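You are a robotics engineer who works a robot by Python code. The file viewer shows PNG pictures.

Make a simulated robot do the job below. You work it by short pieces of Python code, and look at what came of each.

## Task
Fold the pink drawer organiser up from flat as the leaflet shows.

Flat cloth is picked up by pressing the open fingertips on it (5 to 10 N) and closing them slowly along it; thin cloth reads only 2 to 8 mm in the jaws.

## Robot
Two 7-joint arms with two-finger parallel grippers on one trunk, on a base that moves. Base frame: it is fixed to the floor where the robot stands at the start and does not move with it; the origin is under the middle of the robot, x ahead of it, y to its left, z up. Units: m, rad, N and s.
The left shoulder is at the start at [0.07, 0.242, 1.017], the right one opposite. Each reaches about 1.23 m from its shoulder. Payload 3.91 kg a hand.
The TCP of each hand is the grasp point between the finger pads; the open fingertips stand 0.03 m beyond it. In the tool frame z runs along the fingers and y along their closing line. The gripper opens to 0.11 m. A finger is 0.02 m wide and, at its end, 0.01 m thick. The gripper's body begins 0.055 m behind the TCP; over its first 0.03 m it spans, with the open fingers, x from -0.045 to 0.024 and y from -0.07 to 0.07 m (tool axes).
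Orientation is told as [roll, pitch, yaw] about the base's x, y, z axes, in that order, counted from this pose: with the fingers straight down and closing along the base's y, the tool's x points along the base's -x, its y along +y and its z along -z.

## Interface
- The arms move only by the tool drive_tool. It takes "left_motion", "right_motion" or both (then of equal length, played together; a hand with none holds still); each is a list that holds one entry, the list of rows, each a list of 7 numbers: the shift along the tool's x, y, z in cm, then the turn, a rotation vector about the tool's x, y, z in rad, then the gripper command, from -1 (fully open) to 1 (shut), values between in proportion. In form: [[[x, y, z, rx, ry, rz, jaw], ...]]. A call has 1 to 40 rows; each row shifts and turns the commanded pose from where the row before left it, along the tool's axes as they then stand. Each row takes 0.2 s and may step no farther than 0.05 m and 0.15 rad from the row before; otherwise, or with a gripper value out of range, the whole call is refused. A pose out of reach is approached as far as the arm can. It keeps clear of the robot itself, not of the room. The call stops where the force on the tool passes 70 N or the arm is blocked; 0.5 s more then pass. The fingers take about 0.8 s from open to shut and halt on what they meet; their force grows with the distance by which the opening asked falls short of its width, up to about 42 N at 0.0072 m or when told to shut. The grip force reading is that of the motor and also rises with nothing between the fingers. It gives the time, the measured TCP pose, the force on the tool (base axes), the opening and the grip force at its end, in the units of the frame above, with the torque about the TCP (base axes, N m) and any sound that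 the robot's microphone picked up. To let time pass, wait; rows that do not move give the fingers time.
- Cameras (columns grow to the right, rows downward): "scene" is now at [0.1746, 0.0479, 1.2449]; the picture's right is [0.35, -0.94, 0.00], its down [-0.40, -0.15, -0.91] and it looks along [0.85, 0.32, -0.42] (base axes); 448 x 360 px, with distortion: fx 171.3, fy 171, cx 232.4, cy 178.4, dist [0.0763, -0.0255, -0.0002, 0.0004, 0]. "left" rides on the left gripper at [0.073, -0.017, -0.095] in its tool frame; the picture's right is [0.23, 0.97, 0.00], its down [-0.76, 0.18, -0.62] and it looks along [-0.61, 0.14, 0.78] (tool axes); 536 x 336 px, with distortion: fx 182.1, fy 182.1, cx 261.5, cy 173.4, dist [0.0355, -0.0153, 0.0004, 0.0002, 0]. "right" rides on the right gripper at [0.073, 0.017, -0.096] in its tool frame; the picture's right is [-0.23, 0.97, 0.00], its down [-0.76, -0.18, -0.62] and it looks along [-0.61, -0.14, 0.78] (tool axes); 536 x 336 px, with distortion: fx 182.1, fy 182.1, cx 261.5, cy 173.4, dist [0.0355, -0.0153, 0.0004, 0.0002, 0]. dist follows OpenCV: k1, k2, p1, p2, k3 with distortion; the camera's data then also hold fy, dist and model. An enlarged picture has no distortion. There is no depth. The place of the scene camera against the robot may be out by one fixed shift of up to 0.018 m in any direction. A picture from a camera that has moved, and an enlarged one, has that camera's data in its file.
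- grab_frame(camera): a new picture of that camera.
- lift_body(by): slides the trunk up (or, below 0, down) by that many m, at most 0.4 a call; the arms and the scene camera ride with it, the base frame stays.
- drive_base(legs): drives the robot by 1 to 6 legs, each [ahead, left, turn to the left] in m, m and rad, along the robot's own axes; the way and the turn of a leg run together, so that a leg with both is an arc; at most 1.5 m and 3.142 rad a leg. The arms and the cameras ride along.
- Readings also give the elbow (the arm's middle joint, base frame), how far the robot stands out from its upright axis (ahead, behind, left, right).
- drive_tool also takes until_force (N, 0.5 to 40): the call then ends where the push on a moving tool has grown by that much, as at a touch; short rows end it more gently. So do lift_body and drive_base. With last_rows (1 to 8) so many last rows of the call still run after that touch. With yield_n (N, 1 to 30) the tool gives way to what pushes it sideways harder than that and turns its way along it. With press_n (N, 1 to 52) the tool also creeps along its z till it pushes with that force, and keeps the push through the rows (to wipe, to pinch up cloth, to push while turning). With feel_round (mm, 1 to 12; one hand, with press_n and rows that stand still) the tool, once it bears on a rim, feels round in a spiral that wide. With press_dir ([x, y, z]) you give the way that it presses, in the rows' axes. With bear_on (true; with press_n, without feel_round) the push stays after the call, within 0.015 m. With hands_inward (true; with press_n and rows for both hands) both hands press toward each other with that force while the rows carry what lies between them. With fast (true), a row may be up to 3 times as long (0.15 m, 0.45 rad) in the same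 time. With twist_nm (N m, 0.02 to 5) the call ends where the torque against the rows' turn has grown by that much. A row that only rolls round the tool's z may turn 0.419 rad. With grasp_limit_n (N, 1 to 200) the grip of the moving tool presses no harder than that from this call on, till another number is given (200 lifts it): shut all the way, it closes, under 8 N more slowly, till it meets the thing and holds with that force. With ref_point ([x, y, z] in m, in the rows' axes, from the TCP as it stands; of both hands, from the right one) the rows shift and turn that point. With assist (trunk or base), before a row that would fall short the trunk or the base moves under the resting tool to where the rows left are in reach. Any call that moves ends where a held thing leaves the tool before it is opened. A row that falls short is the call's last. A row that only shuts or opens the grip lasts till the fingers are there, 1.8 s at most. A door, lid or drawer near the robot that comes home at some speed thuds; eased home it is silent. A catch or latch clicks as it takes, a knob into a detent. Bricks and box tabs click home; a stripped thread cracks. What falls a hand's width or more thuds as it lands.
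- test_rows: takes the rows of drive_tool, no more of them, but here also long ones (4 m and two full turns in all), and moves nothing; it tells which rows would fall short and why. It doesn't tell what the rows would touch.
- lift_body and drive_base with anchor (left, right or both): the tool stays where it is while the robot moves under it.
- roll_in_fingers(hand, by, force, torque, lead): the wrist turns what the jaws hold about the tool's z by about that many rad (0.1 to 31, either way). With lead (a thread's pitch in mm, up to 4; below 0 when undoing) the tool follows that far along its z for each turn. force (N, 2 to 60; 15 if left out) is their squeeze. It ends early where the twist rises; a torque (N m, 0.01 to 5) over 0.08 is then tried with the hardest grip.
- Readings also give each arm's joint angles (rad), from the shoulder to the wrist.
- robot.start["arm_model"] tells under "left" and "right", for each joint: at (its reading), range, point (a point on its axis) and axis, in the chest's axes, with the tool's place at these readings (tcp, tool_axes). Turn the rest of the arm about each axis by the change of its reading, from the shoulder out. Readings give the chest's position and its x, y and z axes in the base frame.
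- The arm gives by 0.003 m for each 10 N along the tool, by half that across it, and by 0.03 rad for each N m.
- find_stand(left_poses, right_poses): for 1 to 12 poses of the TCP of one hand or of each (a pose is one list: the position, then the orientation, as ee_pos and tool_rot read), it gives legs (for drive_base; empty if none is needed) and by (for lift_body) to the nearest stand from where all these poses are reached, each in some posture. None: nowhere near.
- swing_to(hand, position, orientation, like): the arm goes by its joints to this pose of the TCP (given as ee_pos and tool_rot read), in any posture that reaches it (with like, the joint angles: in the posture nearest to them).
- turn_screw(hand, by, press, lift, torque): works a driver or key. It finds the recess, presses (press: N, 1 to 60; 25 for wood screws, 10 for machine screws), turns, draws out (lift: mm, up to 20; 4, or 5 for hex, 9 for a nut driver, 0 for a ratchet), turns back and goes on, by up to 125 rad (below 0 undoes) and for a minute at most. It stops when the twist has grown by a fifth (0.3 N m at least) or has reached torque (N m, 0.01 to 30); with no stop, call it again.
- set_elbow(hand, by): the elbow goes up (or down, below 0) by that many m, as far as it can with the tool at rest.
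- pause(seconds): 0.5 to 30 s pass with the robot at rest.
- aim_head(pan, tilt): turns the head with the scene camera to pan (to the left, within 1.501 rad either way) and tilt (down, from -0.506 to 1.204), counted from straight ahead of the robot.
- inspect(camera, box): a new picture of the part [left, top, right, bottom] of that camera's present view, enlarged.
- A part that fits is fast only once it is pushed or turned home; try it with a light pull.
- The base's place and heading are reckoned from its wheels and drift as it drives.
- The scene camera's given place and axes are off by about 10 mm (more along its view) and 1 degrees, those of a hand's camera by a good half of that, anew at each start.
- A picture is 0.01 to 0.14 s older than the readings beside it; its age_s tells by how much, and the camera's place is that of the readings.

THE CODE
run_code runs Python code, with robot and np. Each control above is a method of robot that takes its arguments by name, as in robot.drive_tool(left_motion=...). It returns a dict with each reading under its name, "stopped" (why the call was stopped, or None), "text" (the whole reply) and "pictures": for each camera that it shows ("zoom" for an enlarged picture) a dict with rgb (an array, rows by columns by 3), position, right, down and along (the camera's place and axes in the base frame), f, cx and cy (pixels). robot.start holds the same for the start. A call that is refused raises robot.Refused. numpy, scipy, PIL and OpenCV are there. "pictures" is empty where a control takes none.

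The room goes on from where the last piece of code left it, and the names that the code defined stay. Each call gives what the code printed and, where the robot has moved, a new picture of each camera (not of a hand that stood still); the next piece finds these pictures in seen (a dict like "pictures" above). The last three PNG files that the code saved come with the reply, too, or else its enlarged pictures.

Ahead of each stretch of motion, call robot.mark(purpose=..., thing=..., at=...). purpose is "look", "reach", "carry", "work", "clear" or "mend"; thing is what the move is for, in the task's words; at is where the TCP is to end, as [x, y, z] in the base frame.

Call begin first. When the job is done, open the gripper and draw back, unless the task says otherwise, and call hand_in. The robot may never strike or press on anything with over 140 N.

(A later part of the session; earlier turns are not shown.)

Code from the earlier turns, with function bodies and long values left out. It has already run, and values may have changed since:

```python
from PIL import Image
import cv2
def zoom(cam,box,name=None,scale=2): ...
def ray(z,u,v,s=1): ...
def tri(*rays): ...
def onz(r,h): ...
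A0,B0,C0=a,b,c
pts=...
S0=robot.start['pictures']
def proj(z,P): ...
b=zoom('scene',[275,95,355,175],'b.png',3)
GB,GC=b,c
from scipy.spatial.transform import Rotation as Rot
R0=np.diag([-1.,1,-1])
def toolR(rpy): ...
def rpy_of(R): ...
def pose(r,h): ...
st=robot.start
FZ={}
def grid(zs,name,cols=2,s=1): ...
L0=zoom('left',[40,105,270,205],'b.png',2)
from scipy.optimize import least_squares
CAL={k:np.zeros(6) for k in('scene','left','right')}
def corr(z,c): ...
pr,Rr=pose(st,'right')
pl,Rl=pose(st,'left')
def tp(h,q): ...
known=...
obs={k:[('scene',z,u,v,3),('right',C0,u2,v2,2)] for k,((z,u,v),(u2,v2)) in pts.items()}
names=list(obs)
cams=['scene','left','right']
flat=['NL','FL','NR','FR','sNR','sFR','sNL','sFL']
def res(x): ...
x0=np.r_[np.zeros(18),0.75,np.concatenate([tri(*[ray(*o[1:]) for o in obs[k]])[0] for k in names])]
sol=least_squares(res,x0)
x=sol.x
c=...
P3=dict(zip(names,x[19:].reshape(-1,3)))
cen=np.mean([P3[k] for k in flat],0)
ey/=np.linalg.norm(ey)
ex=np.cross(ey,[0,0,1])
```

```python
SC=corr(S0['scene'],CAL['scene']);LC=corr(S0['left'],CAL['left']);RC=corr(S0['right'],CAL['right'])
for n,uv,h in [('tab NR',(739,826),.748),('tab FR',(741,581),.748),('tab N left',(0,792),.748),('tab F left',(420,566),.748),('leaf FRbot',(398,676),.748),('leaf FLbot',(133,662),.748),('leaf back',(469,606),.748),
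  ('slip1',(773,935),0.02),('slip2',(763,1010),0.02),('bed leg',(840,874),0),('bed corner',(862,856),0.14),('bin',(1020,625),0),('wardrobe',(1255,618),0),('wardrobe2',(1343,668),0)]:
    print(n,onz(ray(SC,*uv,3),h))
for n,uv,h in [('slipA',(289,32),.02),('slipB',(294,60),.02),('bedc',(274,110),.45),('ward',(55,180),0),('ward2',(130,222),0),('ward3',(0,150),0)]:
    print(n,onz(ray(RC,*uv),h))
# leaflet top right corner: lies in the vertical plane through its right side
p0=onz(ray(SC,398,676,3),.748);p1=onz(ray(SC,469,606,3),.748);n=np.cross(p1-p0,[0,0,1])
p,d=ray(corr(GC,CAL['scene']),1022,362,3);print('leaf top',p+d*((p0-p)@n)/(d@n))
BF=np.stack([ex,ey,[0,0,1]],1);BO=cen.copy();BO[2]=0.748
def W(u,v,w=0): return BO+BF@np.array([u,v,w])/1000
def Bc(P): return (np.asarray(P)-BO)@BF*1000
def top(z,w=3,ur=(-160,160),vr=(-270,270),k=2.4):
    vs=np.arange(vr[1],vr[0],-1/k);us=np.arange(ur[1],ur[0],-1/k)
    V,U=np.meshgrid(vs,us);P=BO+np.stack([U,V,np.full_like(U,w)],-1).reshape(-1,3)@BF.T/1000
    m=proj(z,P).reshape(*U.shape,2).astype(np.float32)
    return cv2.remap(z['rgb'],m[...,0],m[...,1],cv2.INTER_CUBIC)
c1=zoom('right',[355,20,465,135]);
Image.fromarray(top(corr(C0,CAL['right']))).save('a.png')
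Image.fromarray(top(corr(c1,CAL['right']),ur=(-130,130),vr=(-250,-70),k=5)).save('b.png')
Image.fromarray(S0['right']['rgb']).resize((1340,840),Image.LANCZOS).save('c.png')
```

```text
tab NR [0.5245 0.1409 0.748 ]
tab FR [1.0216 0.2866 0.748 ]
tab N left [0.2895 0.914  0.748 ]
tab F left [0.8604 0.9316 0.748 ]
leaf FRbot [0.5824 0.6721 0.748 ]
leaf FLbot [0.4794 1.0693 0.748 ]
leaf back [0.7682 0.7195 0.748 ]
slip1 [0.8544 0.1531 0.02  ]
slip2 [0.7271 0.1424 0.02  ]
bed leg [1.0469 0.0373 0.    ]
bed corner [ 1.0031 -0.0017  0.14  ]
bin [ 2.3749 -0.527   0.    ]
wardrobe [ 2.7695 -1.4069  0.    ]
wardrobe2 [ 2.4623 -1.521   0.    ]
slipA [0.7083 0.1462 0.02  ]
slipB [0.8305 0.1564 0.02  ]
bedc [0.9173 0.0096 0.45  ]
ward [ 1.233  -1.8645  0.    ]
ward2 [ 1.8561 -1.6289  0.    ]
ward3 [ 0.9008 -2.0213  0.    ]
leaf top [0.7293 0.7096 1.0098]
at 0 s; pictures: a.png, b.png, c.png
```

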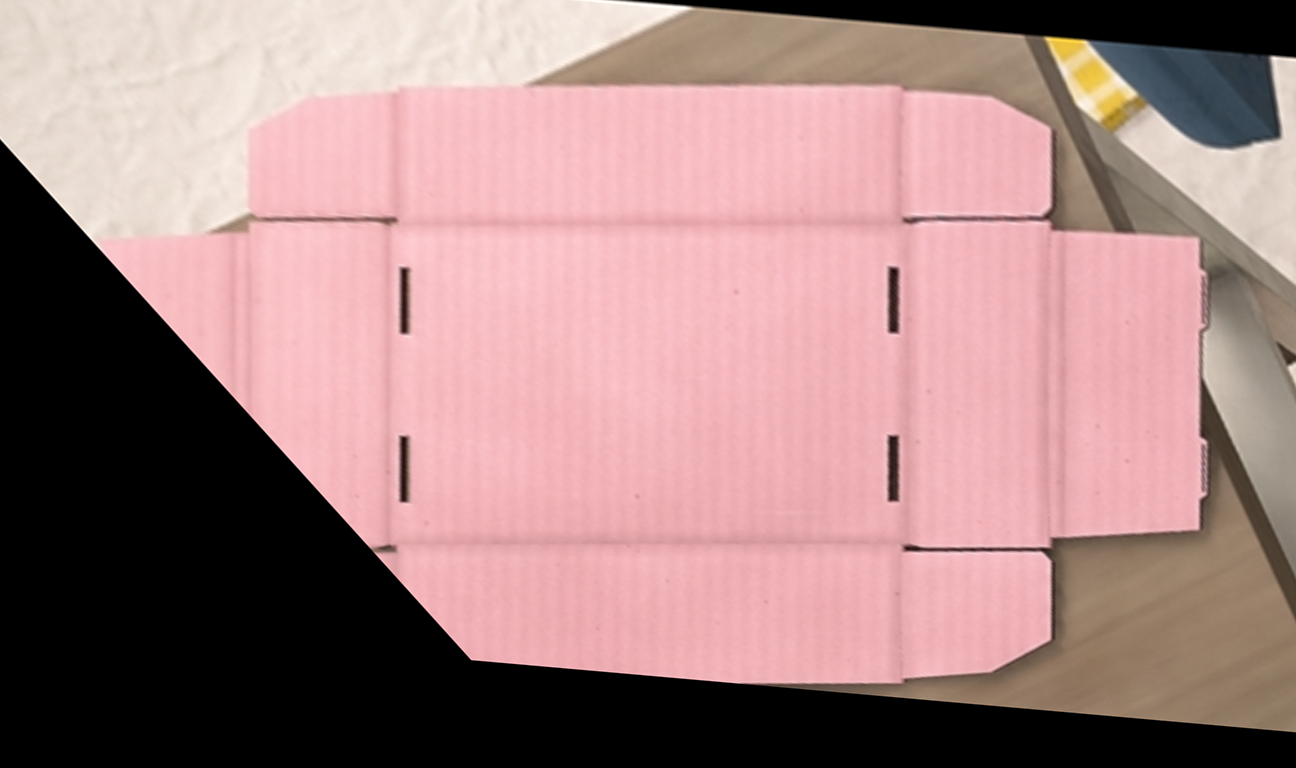

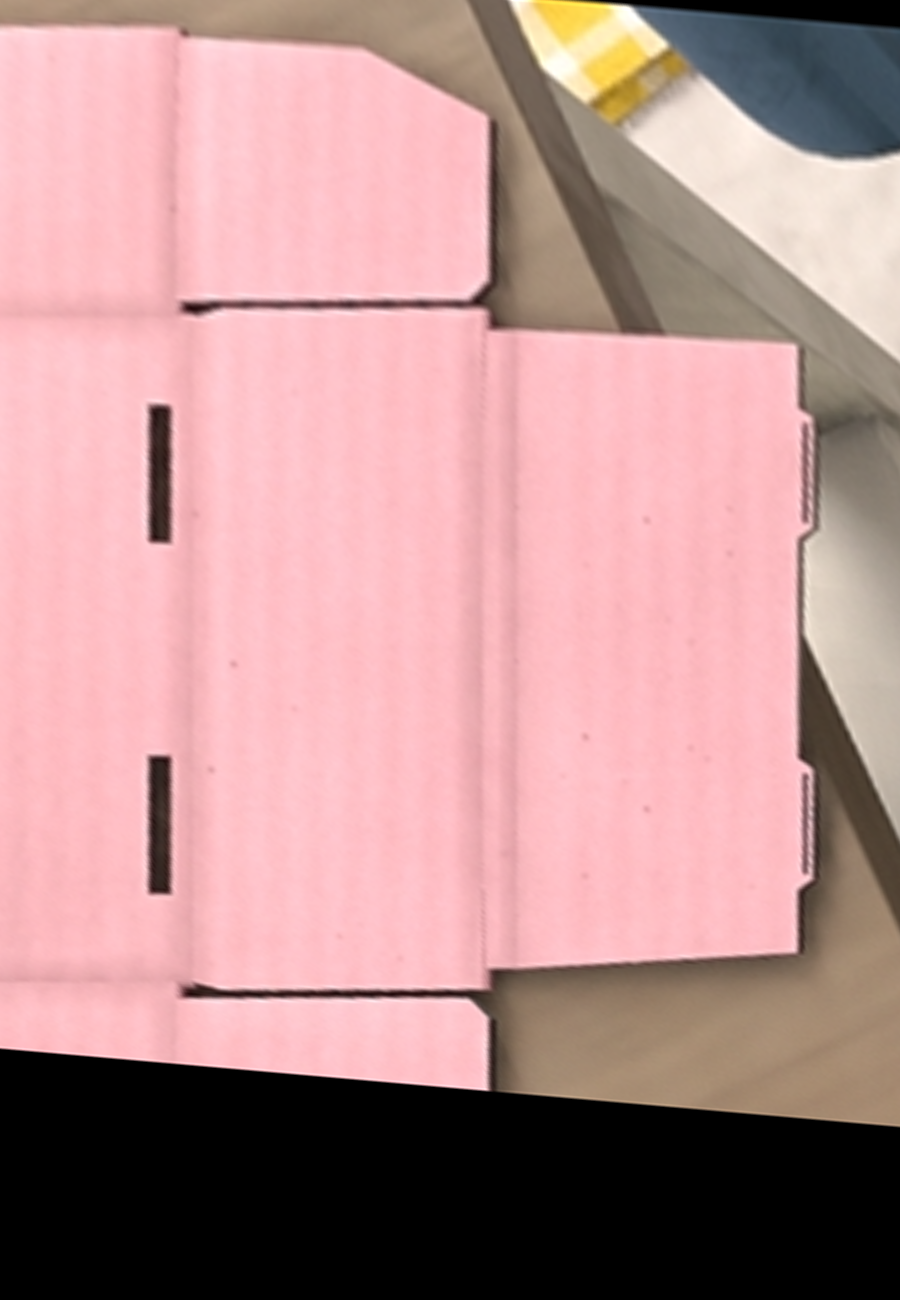

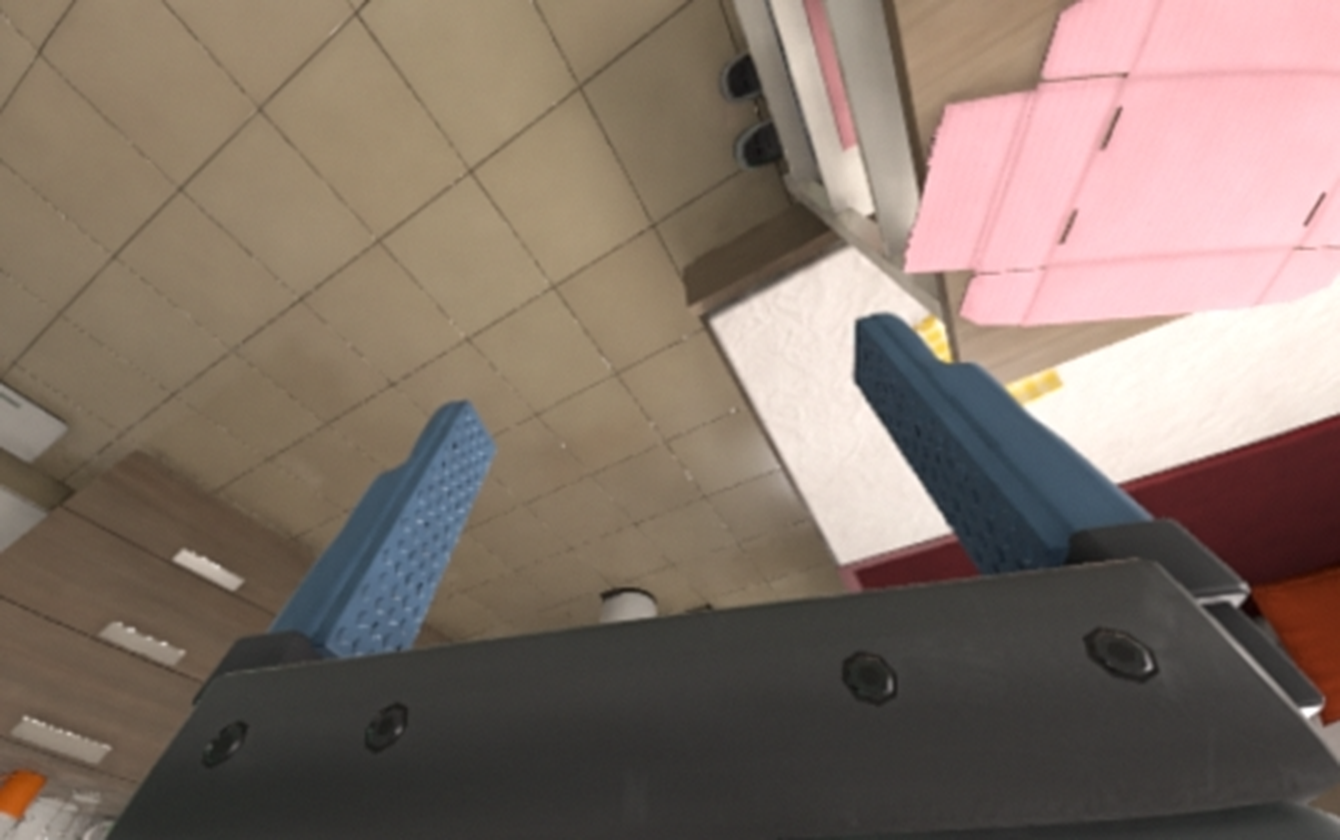

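```python
robot.mark(purpose="reach",thing="pink drawer organiser",at=[0.83,0.44,1.28])
r=robot.lift_body(by=0.18)
r=robot.aim_head(pan=0.0,tilt=0.9)
print(r['text'])
```

```text
time_s: 4.1
left_ee_pos: [0.5425, 0.6152, 1.1737]
left_tool_rot: [-0.001, 0.003, 0.002]
left_contact_force: [0.6, -0.2, -0.8]
left_torque: [0.03, 0.06, 0.0]
left_finger_gap: 0.11
left_finger_force: 0.2
left_joint angles: [0.106, 1.482, 0.318, 2.025, 1.674, -1.986, 0.466]
left_elbow: [0.1085, 0.7784, 1.1652]
right_ee_pos: [0.7398, 0.006, 1.2644]
right_tool_rot: [-0.001, 0.003, 0.0]
right_contact_force: [0.1, -0.5, 0.3]
right_torque: [-0.03, -0.01, 0.03]
right_finger_gap: 0.1102
right_finger_force: 0.1
right_joint angles: [1.634, 0.405, -1.143, 1.681, -1.461, 2.009, -1.831]
right_elbow: [0.5772, -0.4243, 1.2468]
trunk travel left (down, up): [-0.642, 0.298]
robot x, y, heading: [-0.0001, 0.0024, -0.004]
stands out: [0.796, 0.27, 0.87, 0.511]
chest position: [0.01, 0.0053, 1.1964]
chest axes: [[1.0, 0.0, -0.0081], [0.0, 1.0, -0.0039], [0.0081, 0.0039, 1.0]]
head pan, tilt: [-0.002, 0.901]
at 4 s; pictures: scene, right, left
```

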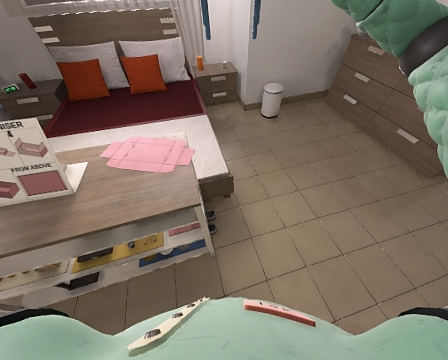

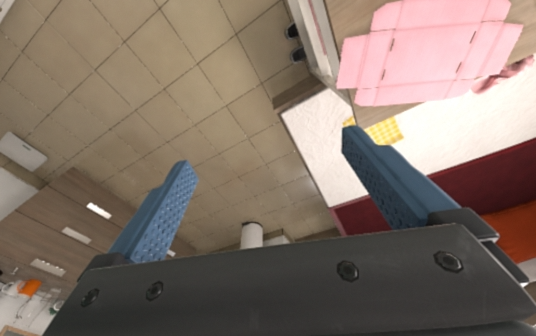

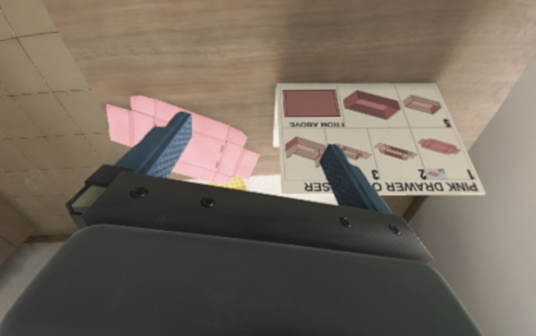

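```python
S1=dict(seen);r1=r
SC1=corr(seen['scene'],CAL['scene']);RC1=corr(seen['right'],CAL['right'])
for uv in [(224,296),(440,305),(355,333),(120,330),(231,197),(212,255)]: print(uv,onz(ray(SC1,*uv),0))
print('bed frame corner',tri(ray(SC,868,783,3),ray(RC,692,311,2.5),ray(SC1,234,178),ray(RC1,277,112)))
a=zoom('scene',[0,115,90,205],'a.png',2)
b=zoom('left',[275,130,425,185],'b.png',2)
Image.open('b.png').rotate(180).save('b.png')
C1=zoom('right',[330,0,536,115],'c.png',2)
print(SC1['position'])
```

```text
(224, 296) [0.2768 0.071  0.    ]
(440, 305) [ 0.245  -1.2622  0.    ]
(355, 333) [ 0.1133 -0.6854  0.    ]
(120, 330) [0.124  0.6728 0.    ]
(231, 197) [1.0372 0.0299 0.    ]
(212, 255) [ 0.5236  0.1693 -0.    ]
bed frame corner (array([1.0422, 0.0072, 0.2942]), [np.float64(0.00886835883647609), np.float64(0.0010171898039579871), np.float64(0.012361262531112808), np.float64(0.009519714144646528)])
[0.143  0.0028 1.3695]
at 4 s; pictures: a.png, b.png, c.png
```

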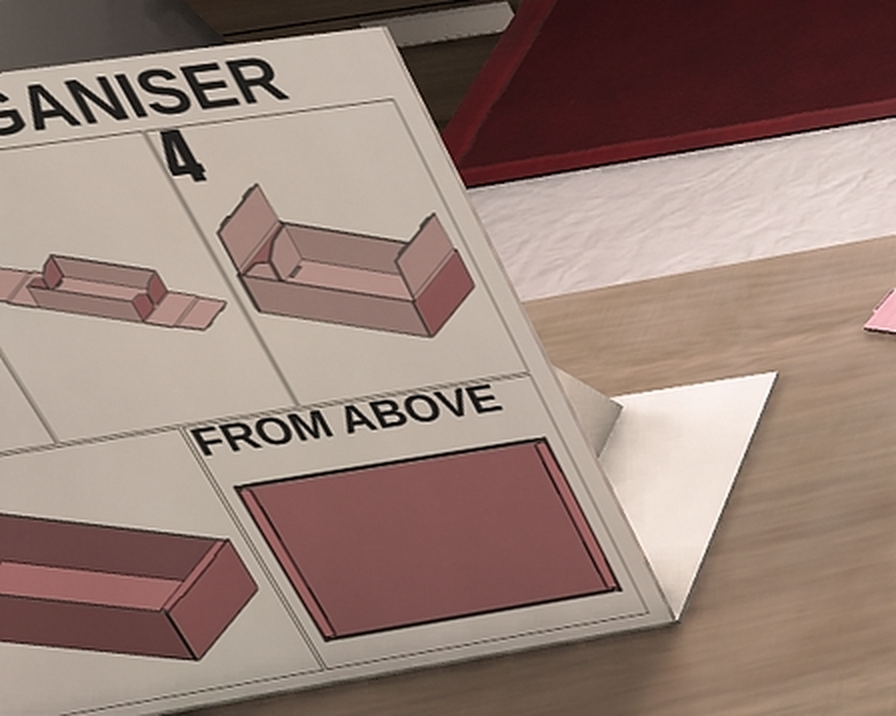

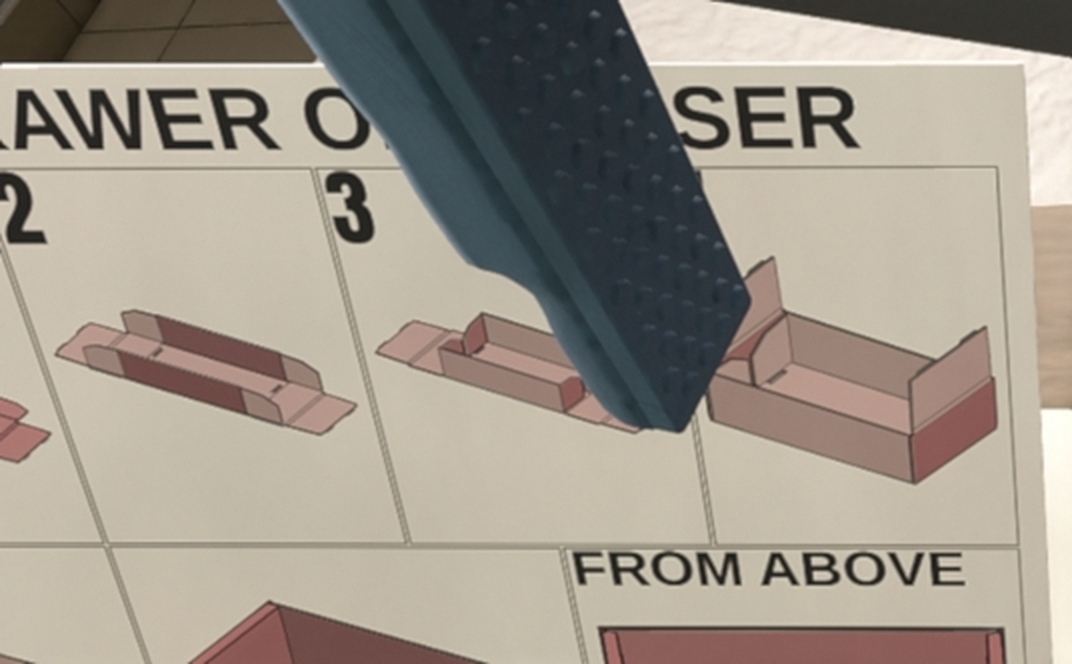

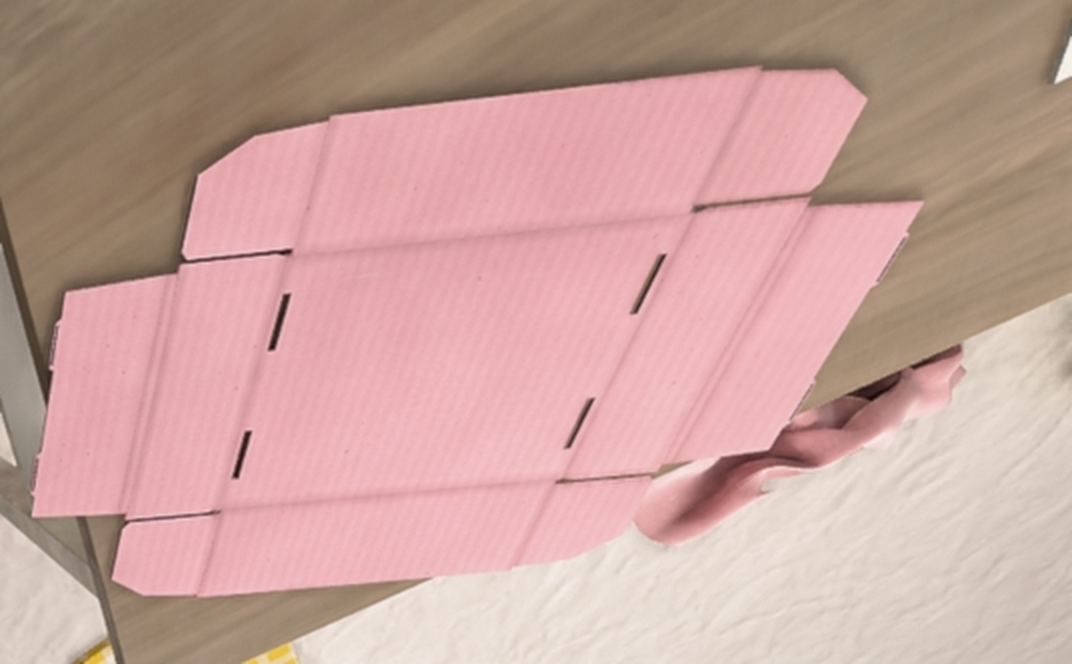

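```python
def leg_to(cur,goal):
    th=goal[2]-cur[2];d=np.array(goal[:2])-np.array(cur[:2]);a=-(cur[2]+th/2)
    v=np.array([[np.cos(a),-np.sin(a)],[np.sin(a),np.cos(a)]])@d/np.sinc(th/2/np.pi)
    return [float(v[0]),float(v[1]),float(th)]
leg=leg_to(r['robot x, y, heading'],[0.635,-0.285,1.35]);print(leg)
robot.mark(purpose="reach",thing="pink drawer organiser",at=[0.80,0.44,1.264])
r=robot.drive_base(legs=[leg]);print(r['text'])
```

```text
[0.34308707285205425, -0.6706848079655322, 1.354]
time_s: 8.7
left_ee_pos: [0.1399, 0.3607, 1.1752]
left_tool_rot: [0.001, 0.002, 1.396]
left_contact_force: [-0.3, -0.1, 0.2]
left_torque: [-0.01, -0.01, -0.04]
left_finger_gap: 0.11
left_finger_force: 0.1
left_joint angles: [0.106, 1.482, 0.318, 2.025, 1.674, -1.984, 0.466]
left_elbow: [-0.1027, -0.0336, 1.1659]
right_ee_pos: [0.7745, 0.4482, 1.2656]
right_tool_rot: [-0.002, 0.002, 1.391]
right_contact_force: [0.5, 0.9, -0.2]
right_torque: [0.04, 0.02, 0.03]
right_finger_gap: 0.1102
right_finger_force: 0.0
right_joint angles: [1.634, 0.405, -1.143, 1.679, -1.461, 2.009, -1.831]
right_elbow: [1.1692, 0.2122, 1.2442]
trunk travel left (down, up): [-0.643, 0.297]
robot x, y, heading: [0.6491, -0.2811, 1.392]
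stands out: [0.797, 0.27, 0.869, 0.511]
chest position: [0.6465, -0.2702, 1.1976]
chest axes: [[0.1779, 0.984, -0.0082], [-0.984, 0.1779, -0.0034], [-0.0019, 0.0087, 1.0]]
head pan, tilt: [-0.002, 0.901]
cut short: leg 1
at 9 s; pictures: scene, right, left
```

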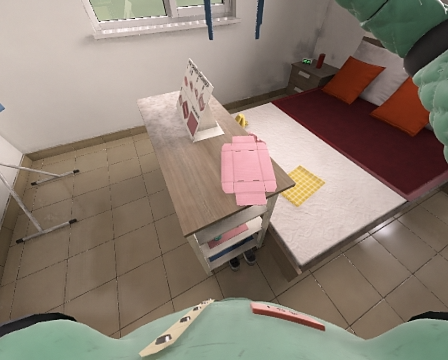

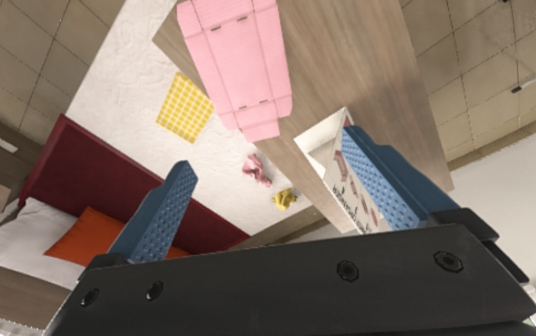

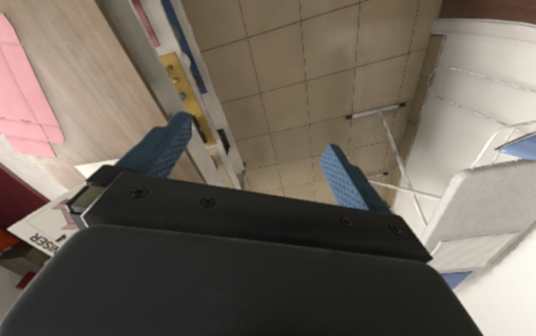

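```python
print(r['stopped'],{k:v for k,v in r.items() if k not in st and k!='pictures'})
S2=dict(seen);r2=r
Z2s=zoom('scene',[200,130,300,210],'a.png',3)
Z2r=zoom('right',[160,0,320,145],'b.png',2)
Z2l=zoom('left',[0,10,90,160],'c.png',2)
```

```text
None {'cut short': 'leg 1'}
at 9 s; pictures: a.png, b.png, c.png
```

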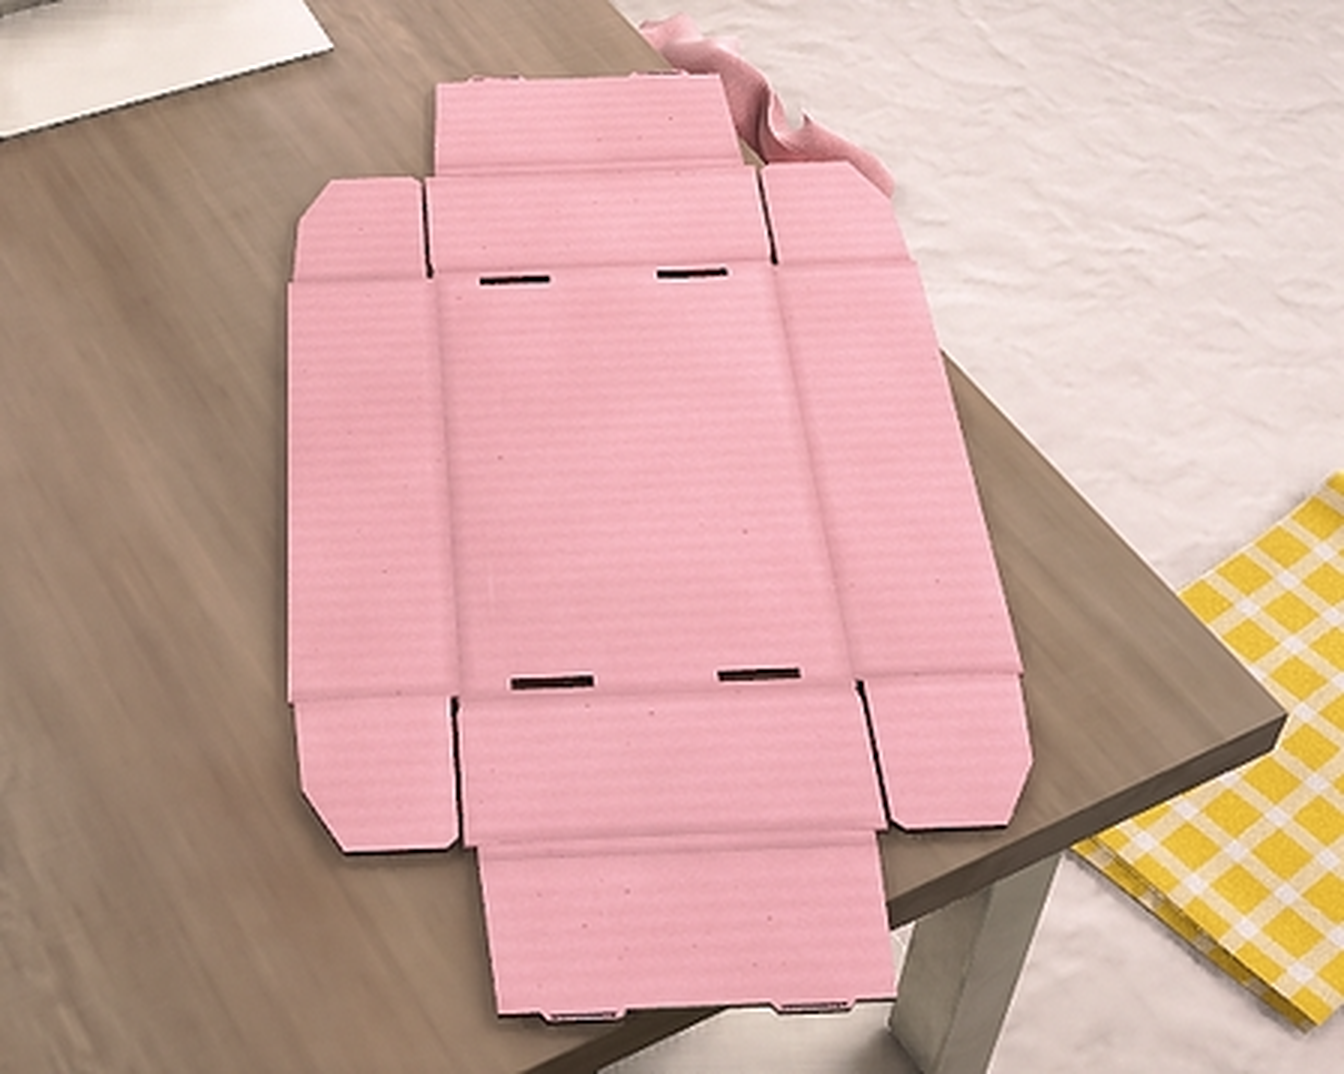

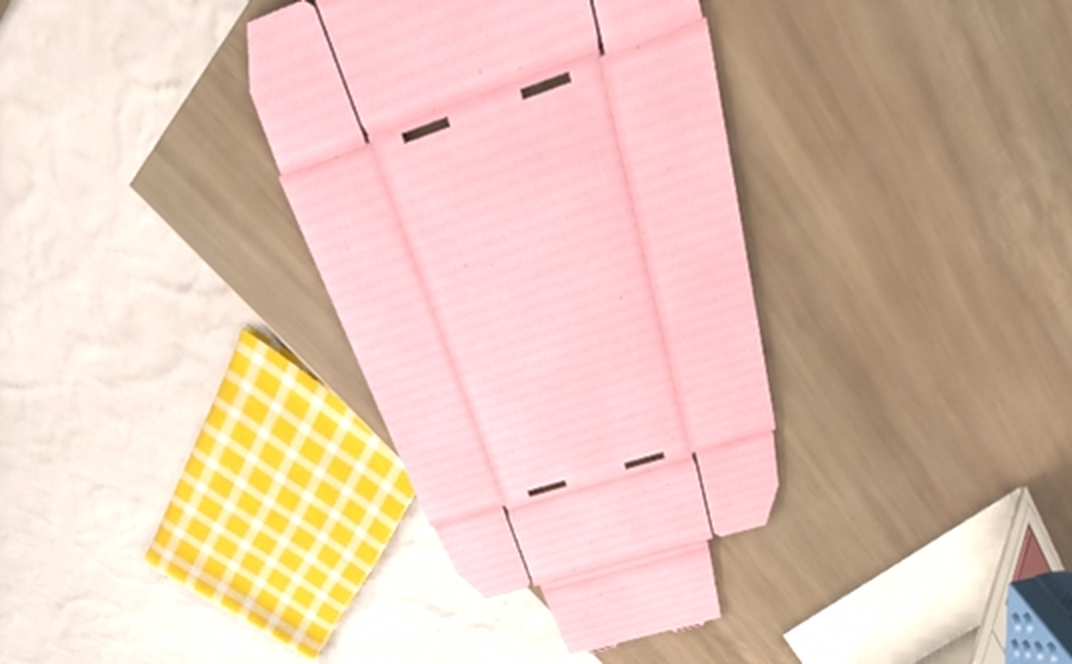

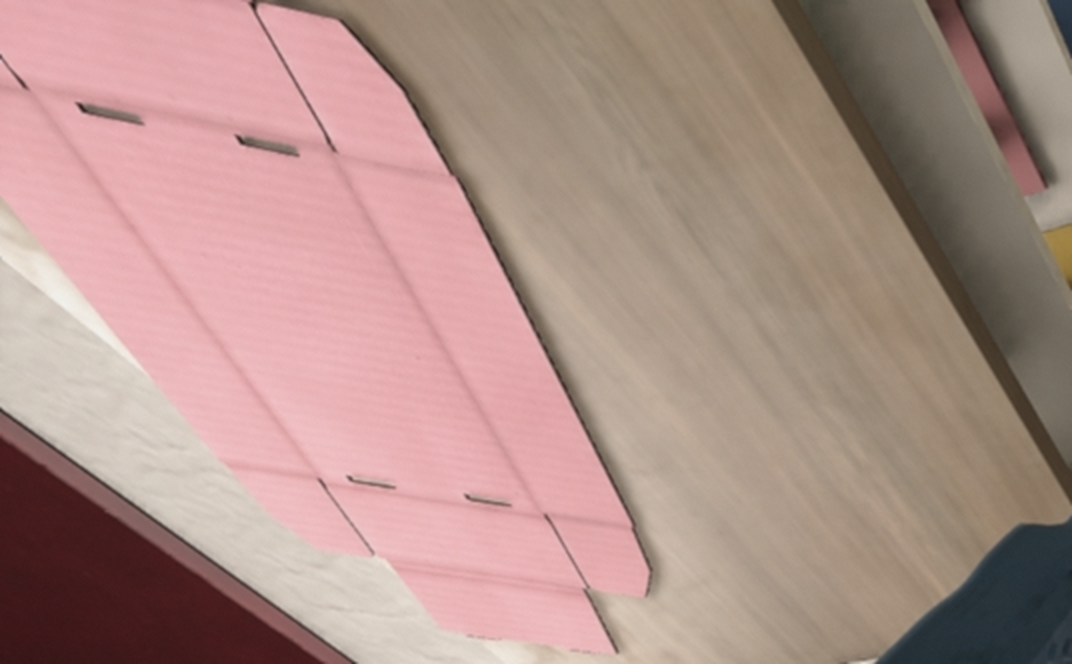

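```python
def M(k,su,sv,sh=None):
    sh=SH if sh is None else sh
    i={'s':0,'c':1,'w':2,'i':3}[k]
    return np.array([su*sh[2*i],sv*sh[2*i+1],0.])
SH=np.array([35.2,101.8,68.3,105.8,124.3,105.3,60.5,229.5])
O=[] # set, cam, z, u,v,s, key
mp={'NL':('c',-1,1),'FL':('c',1,1),'NR':('c',-1,-1),'FR':('c',1,-1),'sNL':('s',-1,1),'sFL':('s',1,1),'sNR':('s',-1,-1),'sFR':('s',1,-1),'wallNR':('w',-1,-1),'wallFR':('w',1,-1),'wallFL':('w',1,1),'wallNL':('w',-1,1),'innerRN':('i',-1,-1),'innerRF':('i',1,-1),'innerLN':('i',-1,1)}
for k,key in mp.items():
    for o in obs[k]: O.append((0,*o,key))
def add(set_,cam,z,s,d):
    for k,uv in d.items(): O.append((set_,cam,z,*uv,s,(k[0],1 if k[1]=='+' else -1,1 if k[2]=='+' else -1)))
add(0,'right',C1,2,{'s--':(280,322),'s+-':(242,455),'s-+':(649,284),'s++':(580,423),'c--':(292,252),'c+-':(220,512),'c-+':(693,210),'c++':(557,482),'w--':(331,116),'w-+':(762,66),'i--':(66,292),'i+-':(32,516),'i-+':(923,201)})
add(1,'scene',Z2s,3,{'s-+':(515,280),'s++':(692,273),'s--':(552,682),'s+-':(759,675),'c-+':(430,277),'c++':(775,264),'c--':(454,697),'c+-':(859,681),'w-+':(289,282),'w++':(918,260),'w--':(288,704),'w+-':(1025,673),'i--':(500,1012),'i+-':(896,996),'i-+':(438,82),'i++':(719,74)})
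add(1,'right',Z2r,2,{'s+-':(426,130),'s--':(546,85),'s++':(547,489),'s-+':(644,461),'c+-':(367,142),'c--':(602,55),'c++':(505,507),'c-+':(694,453),'w+-':(279,177),'w--':(706,16),'w-+':(774,430),'i-+':(720,616),'i++':(569,652)})
add(1,'left',Z2l,2,{'s+-':(110,114),'s--':(267,146),'s++':(371,483),'s-+':(488,500),'c+-':(25,87),'c--':(334,151),'c++':(320,479),'c-+':(547,515),'w--':(457,177),'w-+':(634,528),'i-+':(614,653)})
def res2(x,ztouch=None):
    C={c:x[6*i:6*i+6] for i,c in enumerate(cams)};o=[]
    for c in cams:
        k=1 if c=='scene' else .6
        o+=list(C[c][:3]/(0.0175*k))+list(C[c][3:]/(0.012*k))
    for cam,z,u,v,s,P,sg in known:
        p,d=ray(corr(z,C[cam]),u,v,s);o+=list(np.cross(P-p,d)/sg)
    for k,cam,z,u,v,s,key in O:
        b=x[18+4*k:22+4*k];m=M(*key,x[26:34])
        if key[0]=='w': m[2]=x[34+(key[1]>0)]
        if key[0]=='i': m[2]=x[36+(key[2]>0)]
        P=b[:3]+Rot.from_euler('z',b[3]).apply(m/1000)
        p,d=ray(corr(z,C[cam]),u,v,s);o+=list(np.cross(P-p,d)/(0.0003+0.0012*np.linalg.norm(P-p)))
    o.append((x[20]-x[24])/0.001)
    if ztouch: o.append((x[24]-ztouch)/0.0002)
    return np.array(o)
xb=np.r_[x[:18],cen,-.145,cen,-.145,SH,0,0,0,0]
def fit(zt=None):
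    global xb,BO,BF,SH
    sol=least_squares(res2,xb,args=(zt,),x_scale='jac');xb=sol.x
    print(sol.cost,len(sol.fun));print(xb[:18].reshape(3,6),xb[18:26],xb[26:]);print('sd',np.sqrt(np.diag(np.linalg.inv(sol.jac.T@sol.jac)))[22:])
    for i,c in enumerate(cams):CAL[c]=xb[6*i:6*i+6]
    BO=xb[22:25]-[0,0,.003];BF=Rot.from_euler('z',xb[25]).as_matrix();SH=xb[26:34]
fit()
Zs=corr(Z2s,CAL['scene'])
for uv in [(1287,712),(611,0),(520,1073),(333,48)]: print(Bc(onz(ray(Zs,*uv,3),BO[2])))
for h in('left','right'): print(Bc(r[h+'_ee_pos']),Bc(r[h+'_elbow']))
print(Bc(r['chest position']))
```

```text
63.77510423369286 322
[[ 0.0225 -0.014   0.006   0.0034  0.0123 -0.0037]
 [-0.0049  0.012   0.002  -0.0009  0.0057 -0.0039]
 [ 0.0088 -0.0041  0.0017 -0.0044 -0.0064  0.011 ]] [ 0.831   0.4429  0.7494 -0.1423  0.8388  0.4389  0.7473 -0.1373] [ 35.3716 102.5416  68.8307 106.6112 125.3211 105.8527  60.8971 230.1547  -0.2105   0.2799   0.3974  -0.8637]
sd [0.0006 0.001  0.0012 0.0019 0.2698 0.3182 0.2742 0.2964 0.3549 0.3262 0.3198 0.4729 0.6038 0.7689 0.7331 0.8301]
[ 213.7366 -125.338     0.    ]
[ 19.3514 290.9735   0.    ]
[ -54.725  -251.1497    0.    ]
[-106.6123  262.1606    0.    ]
[-681.6563 -173.1634  430.9021] [-868.0053 -596.9573  421.6021]
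[-65.0046   0.3709 521.3021] [ 358.2822 -179.3856  499.9021]
[ -93.4726 -728.7877  453.3021]
at 9 s; pictures: none, as the robot has not moved
```

```python
from scipy.interpolate import PchipInterpolator, CubicSpline
from scipy.spatial.transform import Slerp
D=np.radians
RB=np.array([[0,-1,0],[-1,0,0],[0,0,-1.]]).T
def ori(yaw=0,lu=0,lv=0):
    # blank-frame orientation; lu/lv: top of tool leans to +u/+v (deg)
    return Rot.from_rotvec([-D(lv),D(lu),0]).as_matrix()@Rot.from_euler('z',D(yaw)).as_matrix()@RB
def P_(pt,R,off=(0,0,30),gap=0):
    # pose (blank frame, mm) that puts tool point off at pt
    return (np.array(pt,float)-R@np.array(off,float),R,float(gap))
def jaw(g): return float(np.clip(1-g/55.,-1,1))
def meas(h,rr=None):
    rr=rr or r;p,R=pose(rr,h);return (Bc(p),BF.T@R,rr[h+'_finger_gap']*1000)
CMD={h:meas(h) for h in('left','right')}
def rows_of(start,poses):
    out=[];p,R,_=start
    for q,Q,g in poses:
        out.append([*map(float,R.T@(q-p)/10),*map(float,Rot.from_matrix(R.T@Q).as_rotvec()),jaw(g)]);p,R=q,Q
    return out
def smooth(ws,n=None,vmax=38,wmax=0.12,ease=0.25):
    P=np.array([w[0] for w in ws]);Rs=Rot.from_matrix([w[1] for w in ws]);G=[w[2] for w in ws]
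    seg=np.maximum(np.linalg.norm(np.diff(P,axis=0),axis=1)/vmax,(Rs[:-1].inv()*Rs[1:]).magnitude()/wmax)
    seg=np.maximum(seg,np.abs(np.diff(G))/22)+1e-6
    s=np.r_[0,np.cumsum(seg)]
    if n is None:n=max(2,int(np.ceil(s[-1]/(1-ease))))
    t=(np.arange(n)+.5)/n;v=np.minimum(1,np.minimum(t,1-t)/ease) if ease else np.ones(n)
    ss=np.minimum(np.cumsum(v)/v.sum()*s[-1],s[-1])
    return list(zip(PchipInterpolator(s,P)(ss),Slerp(s,Rs)(ss).as_matrix(),np.interp(ss,s,G)))
def report(hs=('left','right')):
    print('t',r['time_s'],'stopped',r['stopped'],{k:v for k,v in r.items() if k not in st and k!='pictures'})
    for h in hs:
        p,R,g=meas(h);c=CMD[h]
        print(h,'tip',np.round(p+R@[0,0,30],1),'err',np.round(p-c[0],1),np.round(np.degrees(Rot.from_matrix(R@c[1].T).as_rotvec()),1),'gap',round(g,1),r[h+'_finger_force'],'F',np.round(BF.T@r[h+'_contact_force'],1),'T',np.round(BF.T@r[h+'_torque'],2),'q',np.round(r[h+'_joint angles'],2),'elb',np.round(Bc(r[h+'_elbow'])))
def go(left=None,right=None,test=False,**kw):
    global r
    a={h+'_motion':[rows_of(CMD[h],ps)] for h,ps in(('left',left),('right',right)) if ps}
    if test: print(robot.test_rows(**a)['text']);return
    r=robot.drive_tool(**a,**kw)
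    for h,ps in(('left',left),('right',right)):
        if ps: CMD[h]=ps[-1]
    report()
def sync(h): m=meas(h);CMD[h]=(m[0],m[1],CMD[h][2])
HOLD_L=ori(0,-30)
Lp=smooth([CMD['left'],P_((-130,15,120),ori(0,-24),gap=10),P_((-20,45,22),HOLD_L,(0,10,30),0)],n=26)
Rp=smooth([CMD['right'],P_((120,80,130),ori(0,16),(0,-25,30),50),P_((138,88,22),ori(0,20),(0,-25,30),50)],n=26)
go(Lp,Rp,test=True)
print(max(np.linalg.norm(x_[:3]) for x_ in rows_of(CMD['left'],Lp)))
```

```text
left hand would fall short: row 19, 20, 21, 22, 23, 24, 25 (row 19: joint 1, 2 at its end (1 is at the shoulder); short by 0.019 m and 0.017 rad; another posture of the arm reaches the last pose; with assist the robot looks for a place from which the rows are in reach)
4.112227463354921
at 9 s; pictures: scene
```

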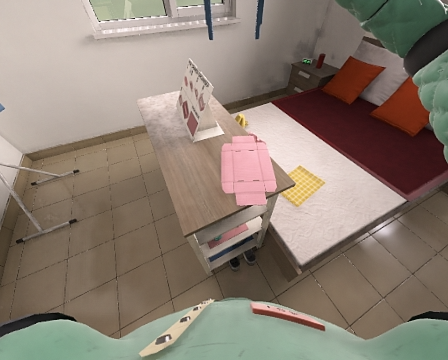

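```python
AM=robot.start['arm_model']
def fk(h,q,rr=None):
    rr=rr or r;m=AM[h];R=np.eye(3);t=np.zeros(3);pts_=[]
    for i in range(7):
        p=np.array(m['point'][i]);a=np.array(m['axis'][i]);pts_.append(R@p+t)
        Q=Rot.from_rotvec(a/np.linalg.norm(a)*(q[i]-m['at'][i])).as_matrix()
        t=t+R@(p-Q@p);R=R@Q
    C=np.array(rr['chest axes']).T;c=np.array(rr['chest position'])
    return Bc(c+C@(R@m['tcp']+t)),BF.T@C@R@np.array(m['tool_axes']).T,[Bc(c+C@p) for p in pts_]
for h in('left','right'): print(fk(h,r[h+'_joint angles'])[0],meas(h)[0])
def ik(h,ps,q0,ez=None):
    lo,hi=np.array(AM[h]['range']).T
    def f(q):
        p,R,J=fk(h,q);o=list((p-ps[0])/100)+list(Rot.from_matrix(R@ps[1].T).as_rotvec()*3)+list(0.01*(q-q0))
        if ez is not None:o.append((J[3][2]-ez)/1000)
        return o
    s=least_squares(f,np.clip(q0,lo+.01,hi-.01),bounds=(lo,hi));return s.x,np.linalg.norm(s.fun[:6])
q0=np.array([1.2,0.5,1.1,1.6,1.4,-1.4,1.5])
for nm,ps in [('hold',Lp[-1]),('edge',P_((-125,0,0),ori(0,-5),(0,30,30))),('near',P_((0,-230,0),ori(-90,0,-5))),('near+',P_((0,-230,0),ori(90,0,-5))),('far',P_((80,150,20),ori(0,0,0)))]:
  for ez in (250,350,430):
    q,e=ik('left',ps,q0,ez);print(nm,ez,q.round(2),round(e,4),fk('left',q)[2][3].round())
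q0r=np.array(r['right_joint angles'])
for nm,ps in [('edge',Rp[-1]),('hold',P_((20,0,3),ori(0,30))),('far',P_((40,200,0),ori(90,0,20))),('far-',P_((40,200,0),ori(-90,0,20))),('near',P_((40,-200,0),ori(90,0,-20)))]:
  for ez in (250,400):
    q,e=ik('right',ps,q0r,ez);print(nm,ez,q.round(2),round(e,4),fk('right',q)[2][3].round())
```

```text
[-678.0304 -179.694   438.8001] [-681.6563 -173.1634  430.9021]
[-60.5431  -7.7656 529.0726] [-65.0046   0.3709 521.3021]
hold 250 [ 1.12  0.53 -1.39  1.63  1.44 -1.07  1.04] 0.0001 [-552. -208.  249.]
hold 350 [ 1.36  0.53 -1.73  1.63  1.63 -0.85  1.05] 0.0001 [-552. -174.  349.]
hold 430 [ 1.55  0.48 -2.    1.63  1.82 -0.67  1.01] 0.0001 [-529. -154.  429.]
edge 250 [ 1.12  0.56 -1.41  1.74  1.21 -1.46  1.19] 0.0001 [-566. -214.  249.]
edge 350 [ 1.36  0.56 -1.74  1.74  1.37 -1.25  1.26] 0.0001 [-564. -180.  349.]
edge 430 [ 1.55  0.51 -1.99  1.74  1.5  -1.07  1.28] 0.0001 [-541. -159.  429.]
near 250 [-0.06 -0.4  -0.12  2.36 -0.89 -2.01  3.  ] 4.8044 [-114. -659.  -43.]
near 350 [-0.06 -0.4  -0.12  2.36 -0.89 -2.01  3.  ] 4.8044 [-114. -659.  -43.]
near 430 [-0.06 -0.4  -0.12  2.36 -0.89 -2.01  3.  ] 4.8044 [-114. -659.  -43.]
near+ 250 [-0.1  -0.4  -0.45  2.13 -0.51 -2.01  1.76] 0.2008 [-104. -684.  -38.]
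near+ 350 [-0.1  -0.4  -0.45  2.13 -0.51 -2.01  1.76] 0.2008 [-104. -684.  -38.]
near+ 430 [-0.1  -0.4  -0.45  2.13 -0.51 -2.01  1.76] 0.2008 [-104. -685.  -38.]
far 250 [ 1.16  0.08 -1.29  1.08  1.1  -1.59  0.98] 0.0001 [-316. -156.  249.]
far 350 [ 1.38  0.1  -1.69  1.08  1.47 -1.36  1.05] 0.0001 [-323. -126.  349.]
far 430 [ 1.55  0.05 -2.02  1.08  1.78 -1.17  1.04] 0.0002 [-299. -117.  428.]
edge 250 [ 1.05  0.71 -1.2   1.55 -1.69  1.34 -2.45] 0.0 [ 496. -308.  250.]
edge 400 [ 1.47  0.72 -1.83  1.55 -1.36  1.01 -2.46] 0.0001 [ 504. -266.  399.]
hold 250 [ 1.05  0.74 -1.36  1.75 -1.63  1.08 -2.31] 0.0001 [ 510. -321.  250.]
hold 400 [ 1.48  0.72 -1.94  1.75 -1.34  0.74 -2.34] 0.0001 [ 502. -264.  399.]
far 250 [ 1.83  0.2  -2.57  1.56 -1.67  0.57 -3.  ] 2.4364 [ 266. -158.  563.]
far 400 [ 1.84  0.2  -2.57  1.56 -1.67  0.57 -3.  ] 2.4363 [ 266. -158.  564.]
far- 250 [ 1.15  0.18 -1.12  0.78 -1.96  1.83 -1.08] 0.0001 [ 239. -182.  250.]
far- 400 [ 1.5   0.17 -2.1   0.78 -1.04  1.46 -1.11] 0.0001 [ 235. -144.  399.]
near 250 [ 1.35  0.76 -1.95  2.32 -2.42  1.35 -3.  ] 0.027 [ 518. -288.  351.]
near 400 [ 1.49  0.71 -2.09  2.32 -2.4   1.26 -2.92] 0.0001 [ 502. -264.  400.]
at 9 s; pictures: none, as the robot has not moved
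```

```python
Lg=P_((-40,42,60),HOLD_L,(0,10,30),110)
qg,e=ik('left',Lg,np.array([1.36,0.53,-1.73,1.63,1.63,-0.85,1.05]),370);print(qg,e)
qa=np.array(r['left_joint angles'])
for t in np.linspace(0,1,11):
    p,R,J=fk('left',qa+(qg-qa)*t);print(round(t,1),p.round(),R[:,2].round(2),J[5].round(),J[3].round())
```

```text
[ 1.4031  0.5783 -1.7157  1.6781  1.6578 -0.8798  1.0542] 2.2179670879242844e-06
0.0 [-678. -180.  439.] [-0.    0.01 -1.  ] [-677. -181.  629.] [-867. -596.  422.]
0.1 [-657. -144.  375.] [ 0.14  0.02 -0.99] [-684. -149.  563.] [-859. -578.  373.]
0.2 [-617. -105.  317.] [ 0.27  0.04 -0.96] [-669. -112.  500.] [-846. -548.  330.]
0.3 [-558.  -66.  267.] [ 0.38  0.04 -0.92] [-631.  -73.  442.] [-826. -510.  295.]
0.4 [-485.  -29.  226.] [ 0.47  0.03 -0.88] [-575.  -35.  393.] [-801. -464.  270.]
0.5 [-402.    1.  194.] [ 0.53  0.01 -0.84] [-503.   -2.  354.] [-771. -413.  256.]
0.6 [-314.   22.  169.] [ 0.57 -0.01 -0.82] [-423.   23.  325.] [-737. -360.  255.]
0.7 [-229.   34.  149.] [ 0.59 -0.02 -0.81] [-340.   39.  303.] [-699. -308.  267.]
0.8 [-152.   39.  130.] [ 0.58 -0.03 -0.82] [-262.   45.  286.] [-659. -260.  290.]
0.9 [-90.  40. 111.] [ 0.55 -0.03 -0.84] [-194.   45.  270.] [-617. -216.  325.]
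1.0 [-46.  42.  91.] [ 0.5  -0.   -0.87] [-141.   42.  256.] [-574. -181.  370.]
at 9 s; pictures: none, as the robot has not moved
```

```python
def mark(purpose,thing,ps): robot.mark(purpose=purpose,thing=thing,at=[float(v) for v in W(*ps[0])])
Lg=P_((-110,38,110),HOLD_L,(0,10,30),110)
qg,e=ik('left',Lg,qg,380)
mark("reach","floor of the pink drawer organiser",Lp[-1])
r=robot.swing_to(hand='left',position=W(*Lg[0]).tolist(),orientation=rpy_of(BF@Lg[1]).tolist(),like=qg.tolist())
CMD['left']=Lg;report()
Lp=smooth([CMD['left'],P_((-20,45,18),HOLD_L,(0,10,30),0)],n=18)
Rp=smooth([CMD['right'],P_((85,50,290),ori(0,10),(0,-25,30),70),P_((138,88,22),ori(0,20),(0,-25,30),50)],n=18)
go(Lp,Rp,test=True)
```

```text
t 14.6 stopped None {}
left tip [-101.4   38.9  115. ] err [-0.1  1.  -0.1] [-0.3 -0.3  0.2] gap 110.0 0.0 F [0.1 0.4 0. ] T [0.01 0.01 0.03] q [ 1.38  0.72 -1.57  1.78  1.66 -1.01  1.03] elb [-640. -224.  370.]
right tip [-65.3   0.4 491.1] err [-0.3  0.1 -0.2] [-0.   0.   0.1] gap 110.2 0.1 F [ 0.7 -0.5  0. ] T [ 0.03 -0.01  0.01] q [ 1.64  0.4  -1.14  1.68 -1.46  2.01 -1.82] elb [ 357. -181.  504.]
every row is in reach
at 15 s; pictures: scene, left
```

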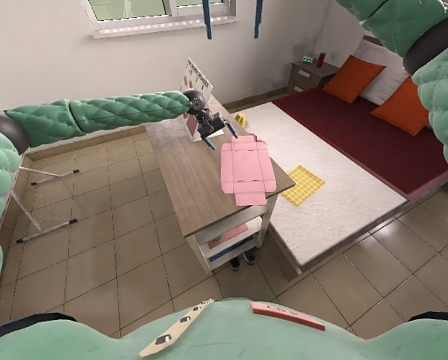

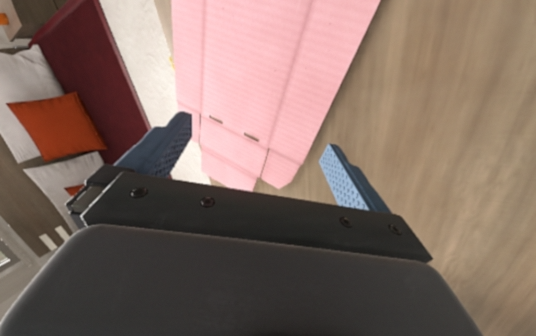

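```python
Z3l=zoom('left',[165,90,325,200],'c.png',2)
mark("reach","long wall of the pink drawer organiser",Rp[-1])
go(Lp,Rp)
Z4l=zoom('left',[100,60,420,260],'a.png',2)
Z4r=zoom('right',[180,60,500,260],'b.png',2)
```

```text
t 19.4 stopped None {"left joints allow a turn about the tool's z of": [4.014, -1.92], "right joints allow a turn about the tool's z of": [5.411, -0.524]}
left tip [-11.3  44.9  23. ] err [ 0.  -0.2  0. ] [ 0.2 -0.1 -0.1] gap 0.4 32.7 F [0.5 0.2 0.6] T [-0.02 -0.01 -0.01] q [ 1.29  0.55 -1.62  1.65  1.55 -0.91  1.07] elb [-558. -190.  318.]
right tip [112.5  86.7  31.9] err [-2.  -1.2  1.4] [-0.1 -0.1  0.1] gap 50.7 0.2 F [-0.1  0.2  1.2] T [-0.01 -0.01  0.03] q [ 1.22  0.75 -1.44  1.58 -1.58  1.22 -2.42] elb [ 513. -298.  312.]
at 19 s; pictures: scene, right, left, c.png, a.png, b.png
```

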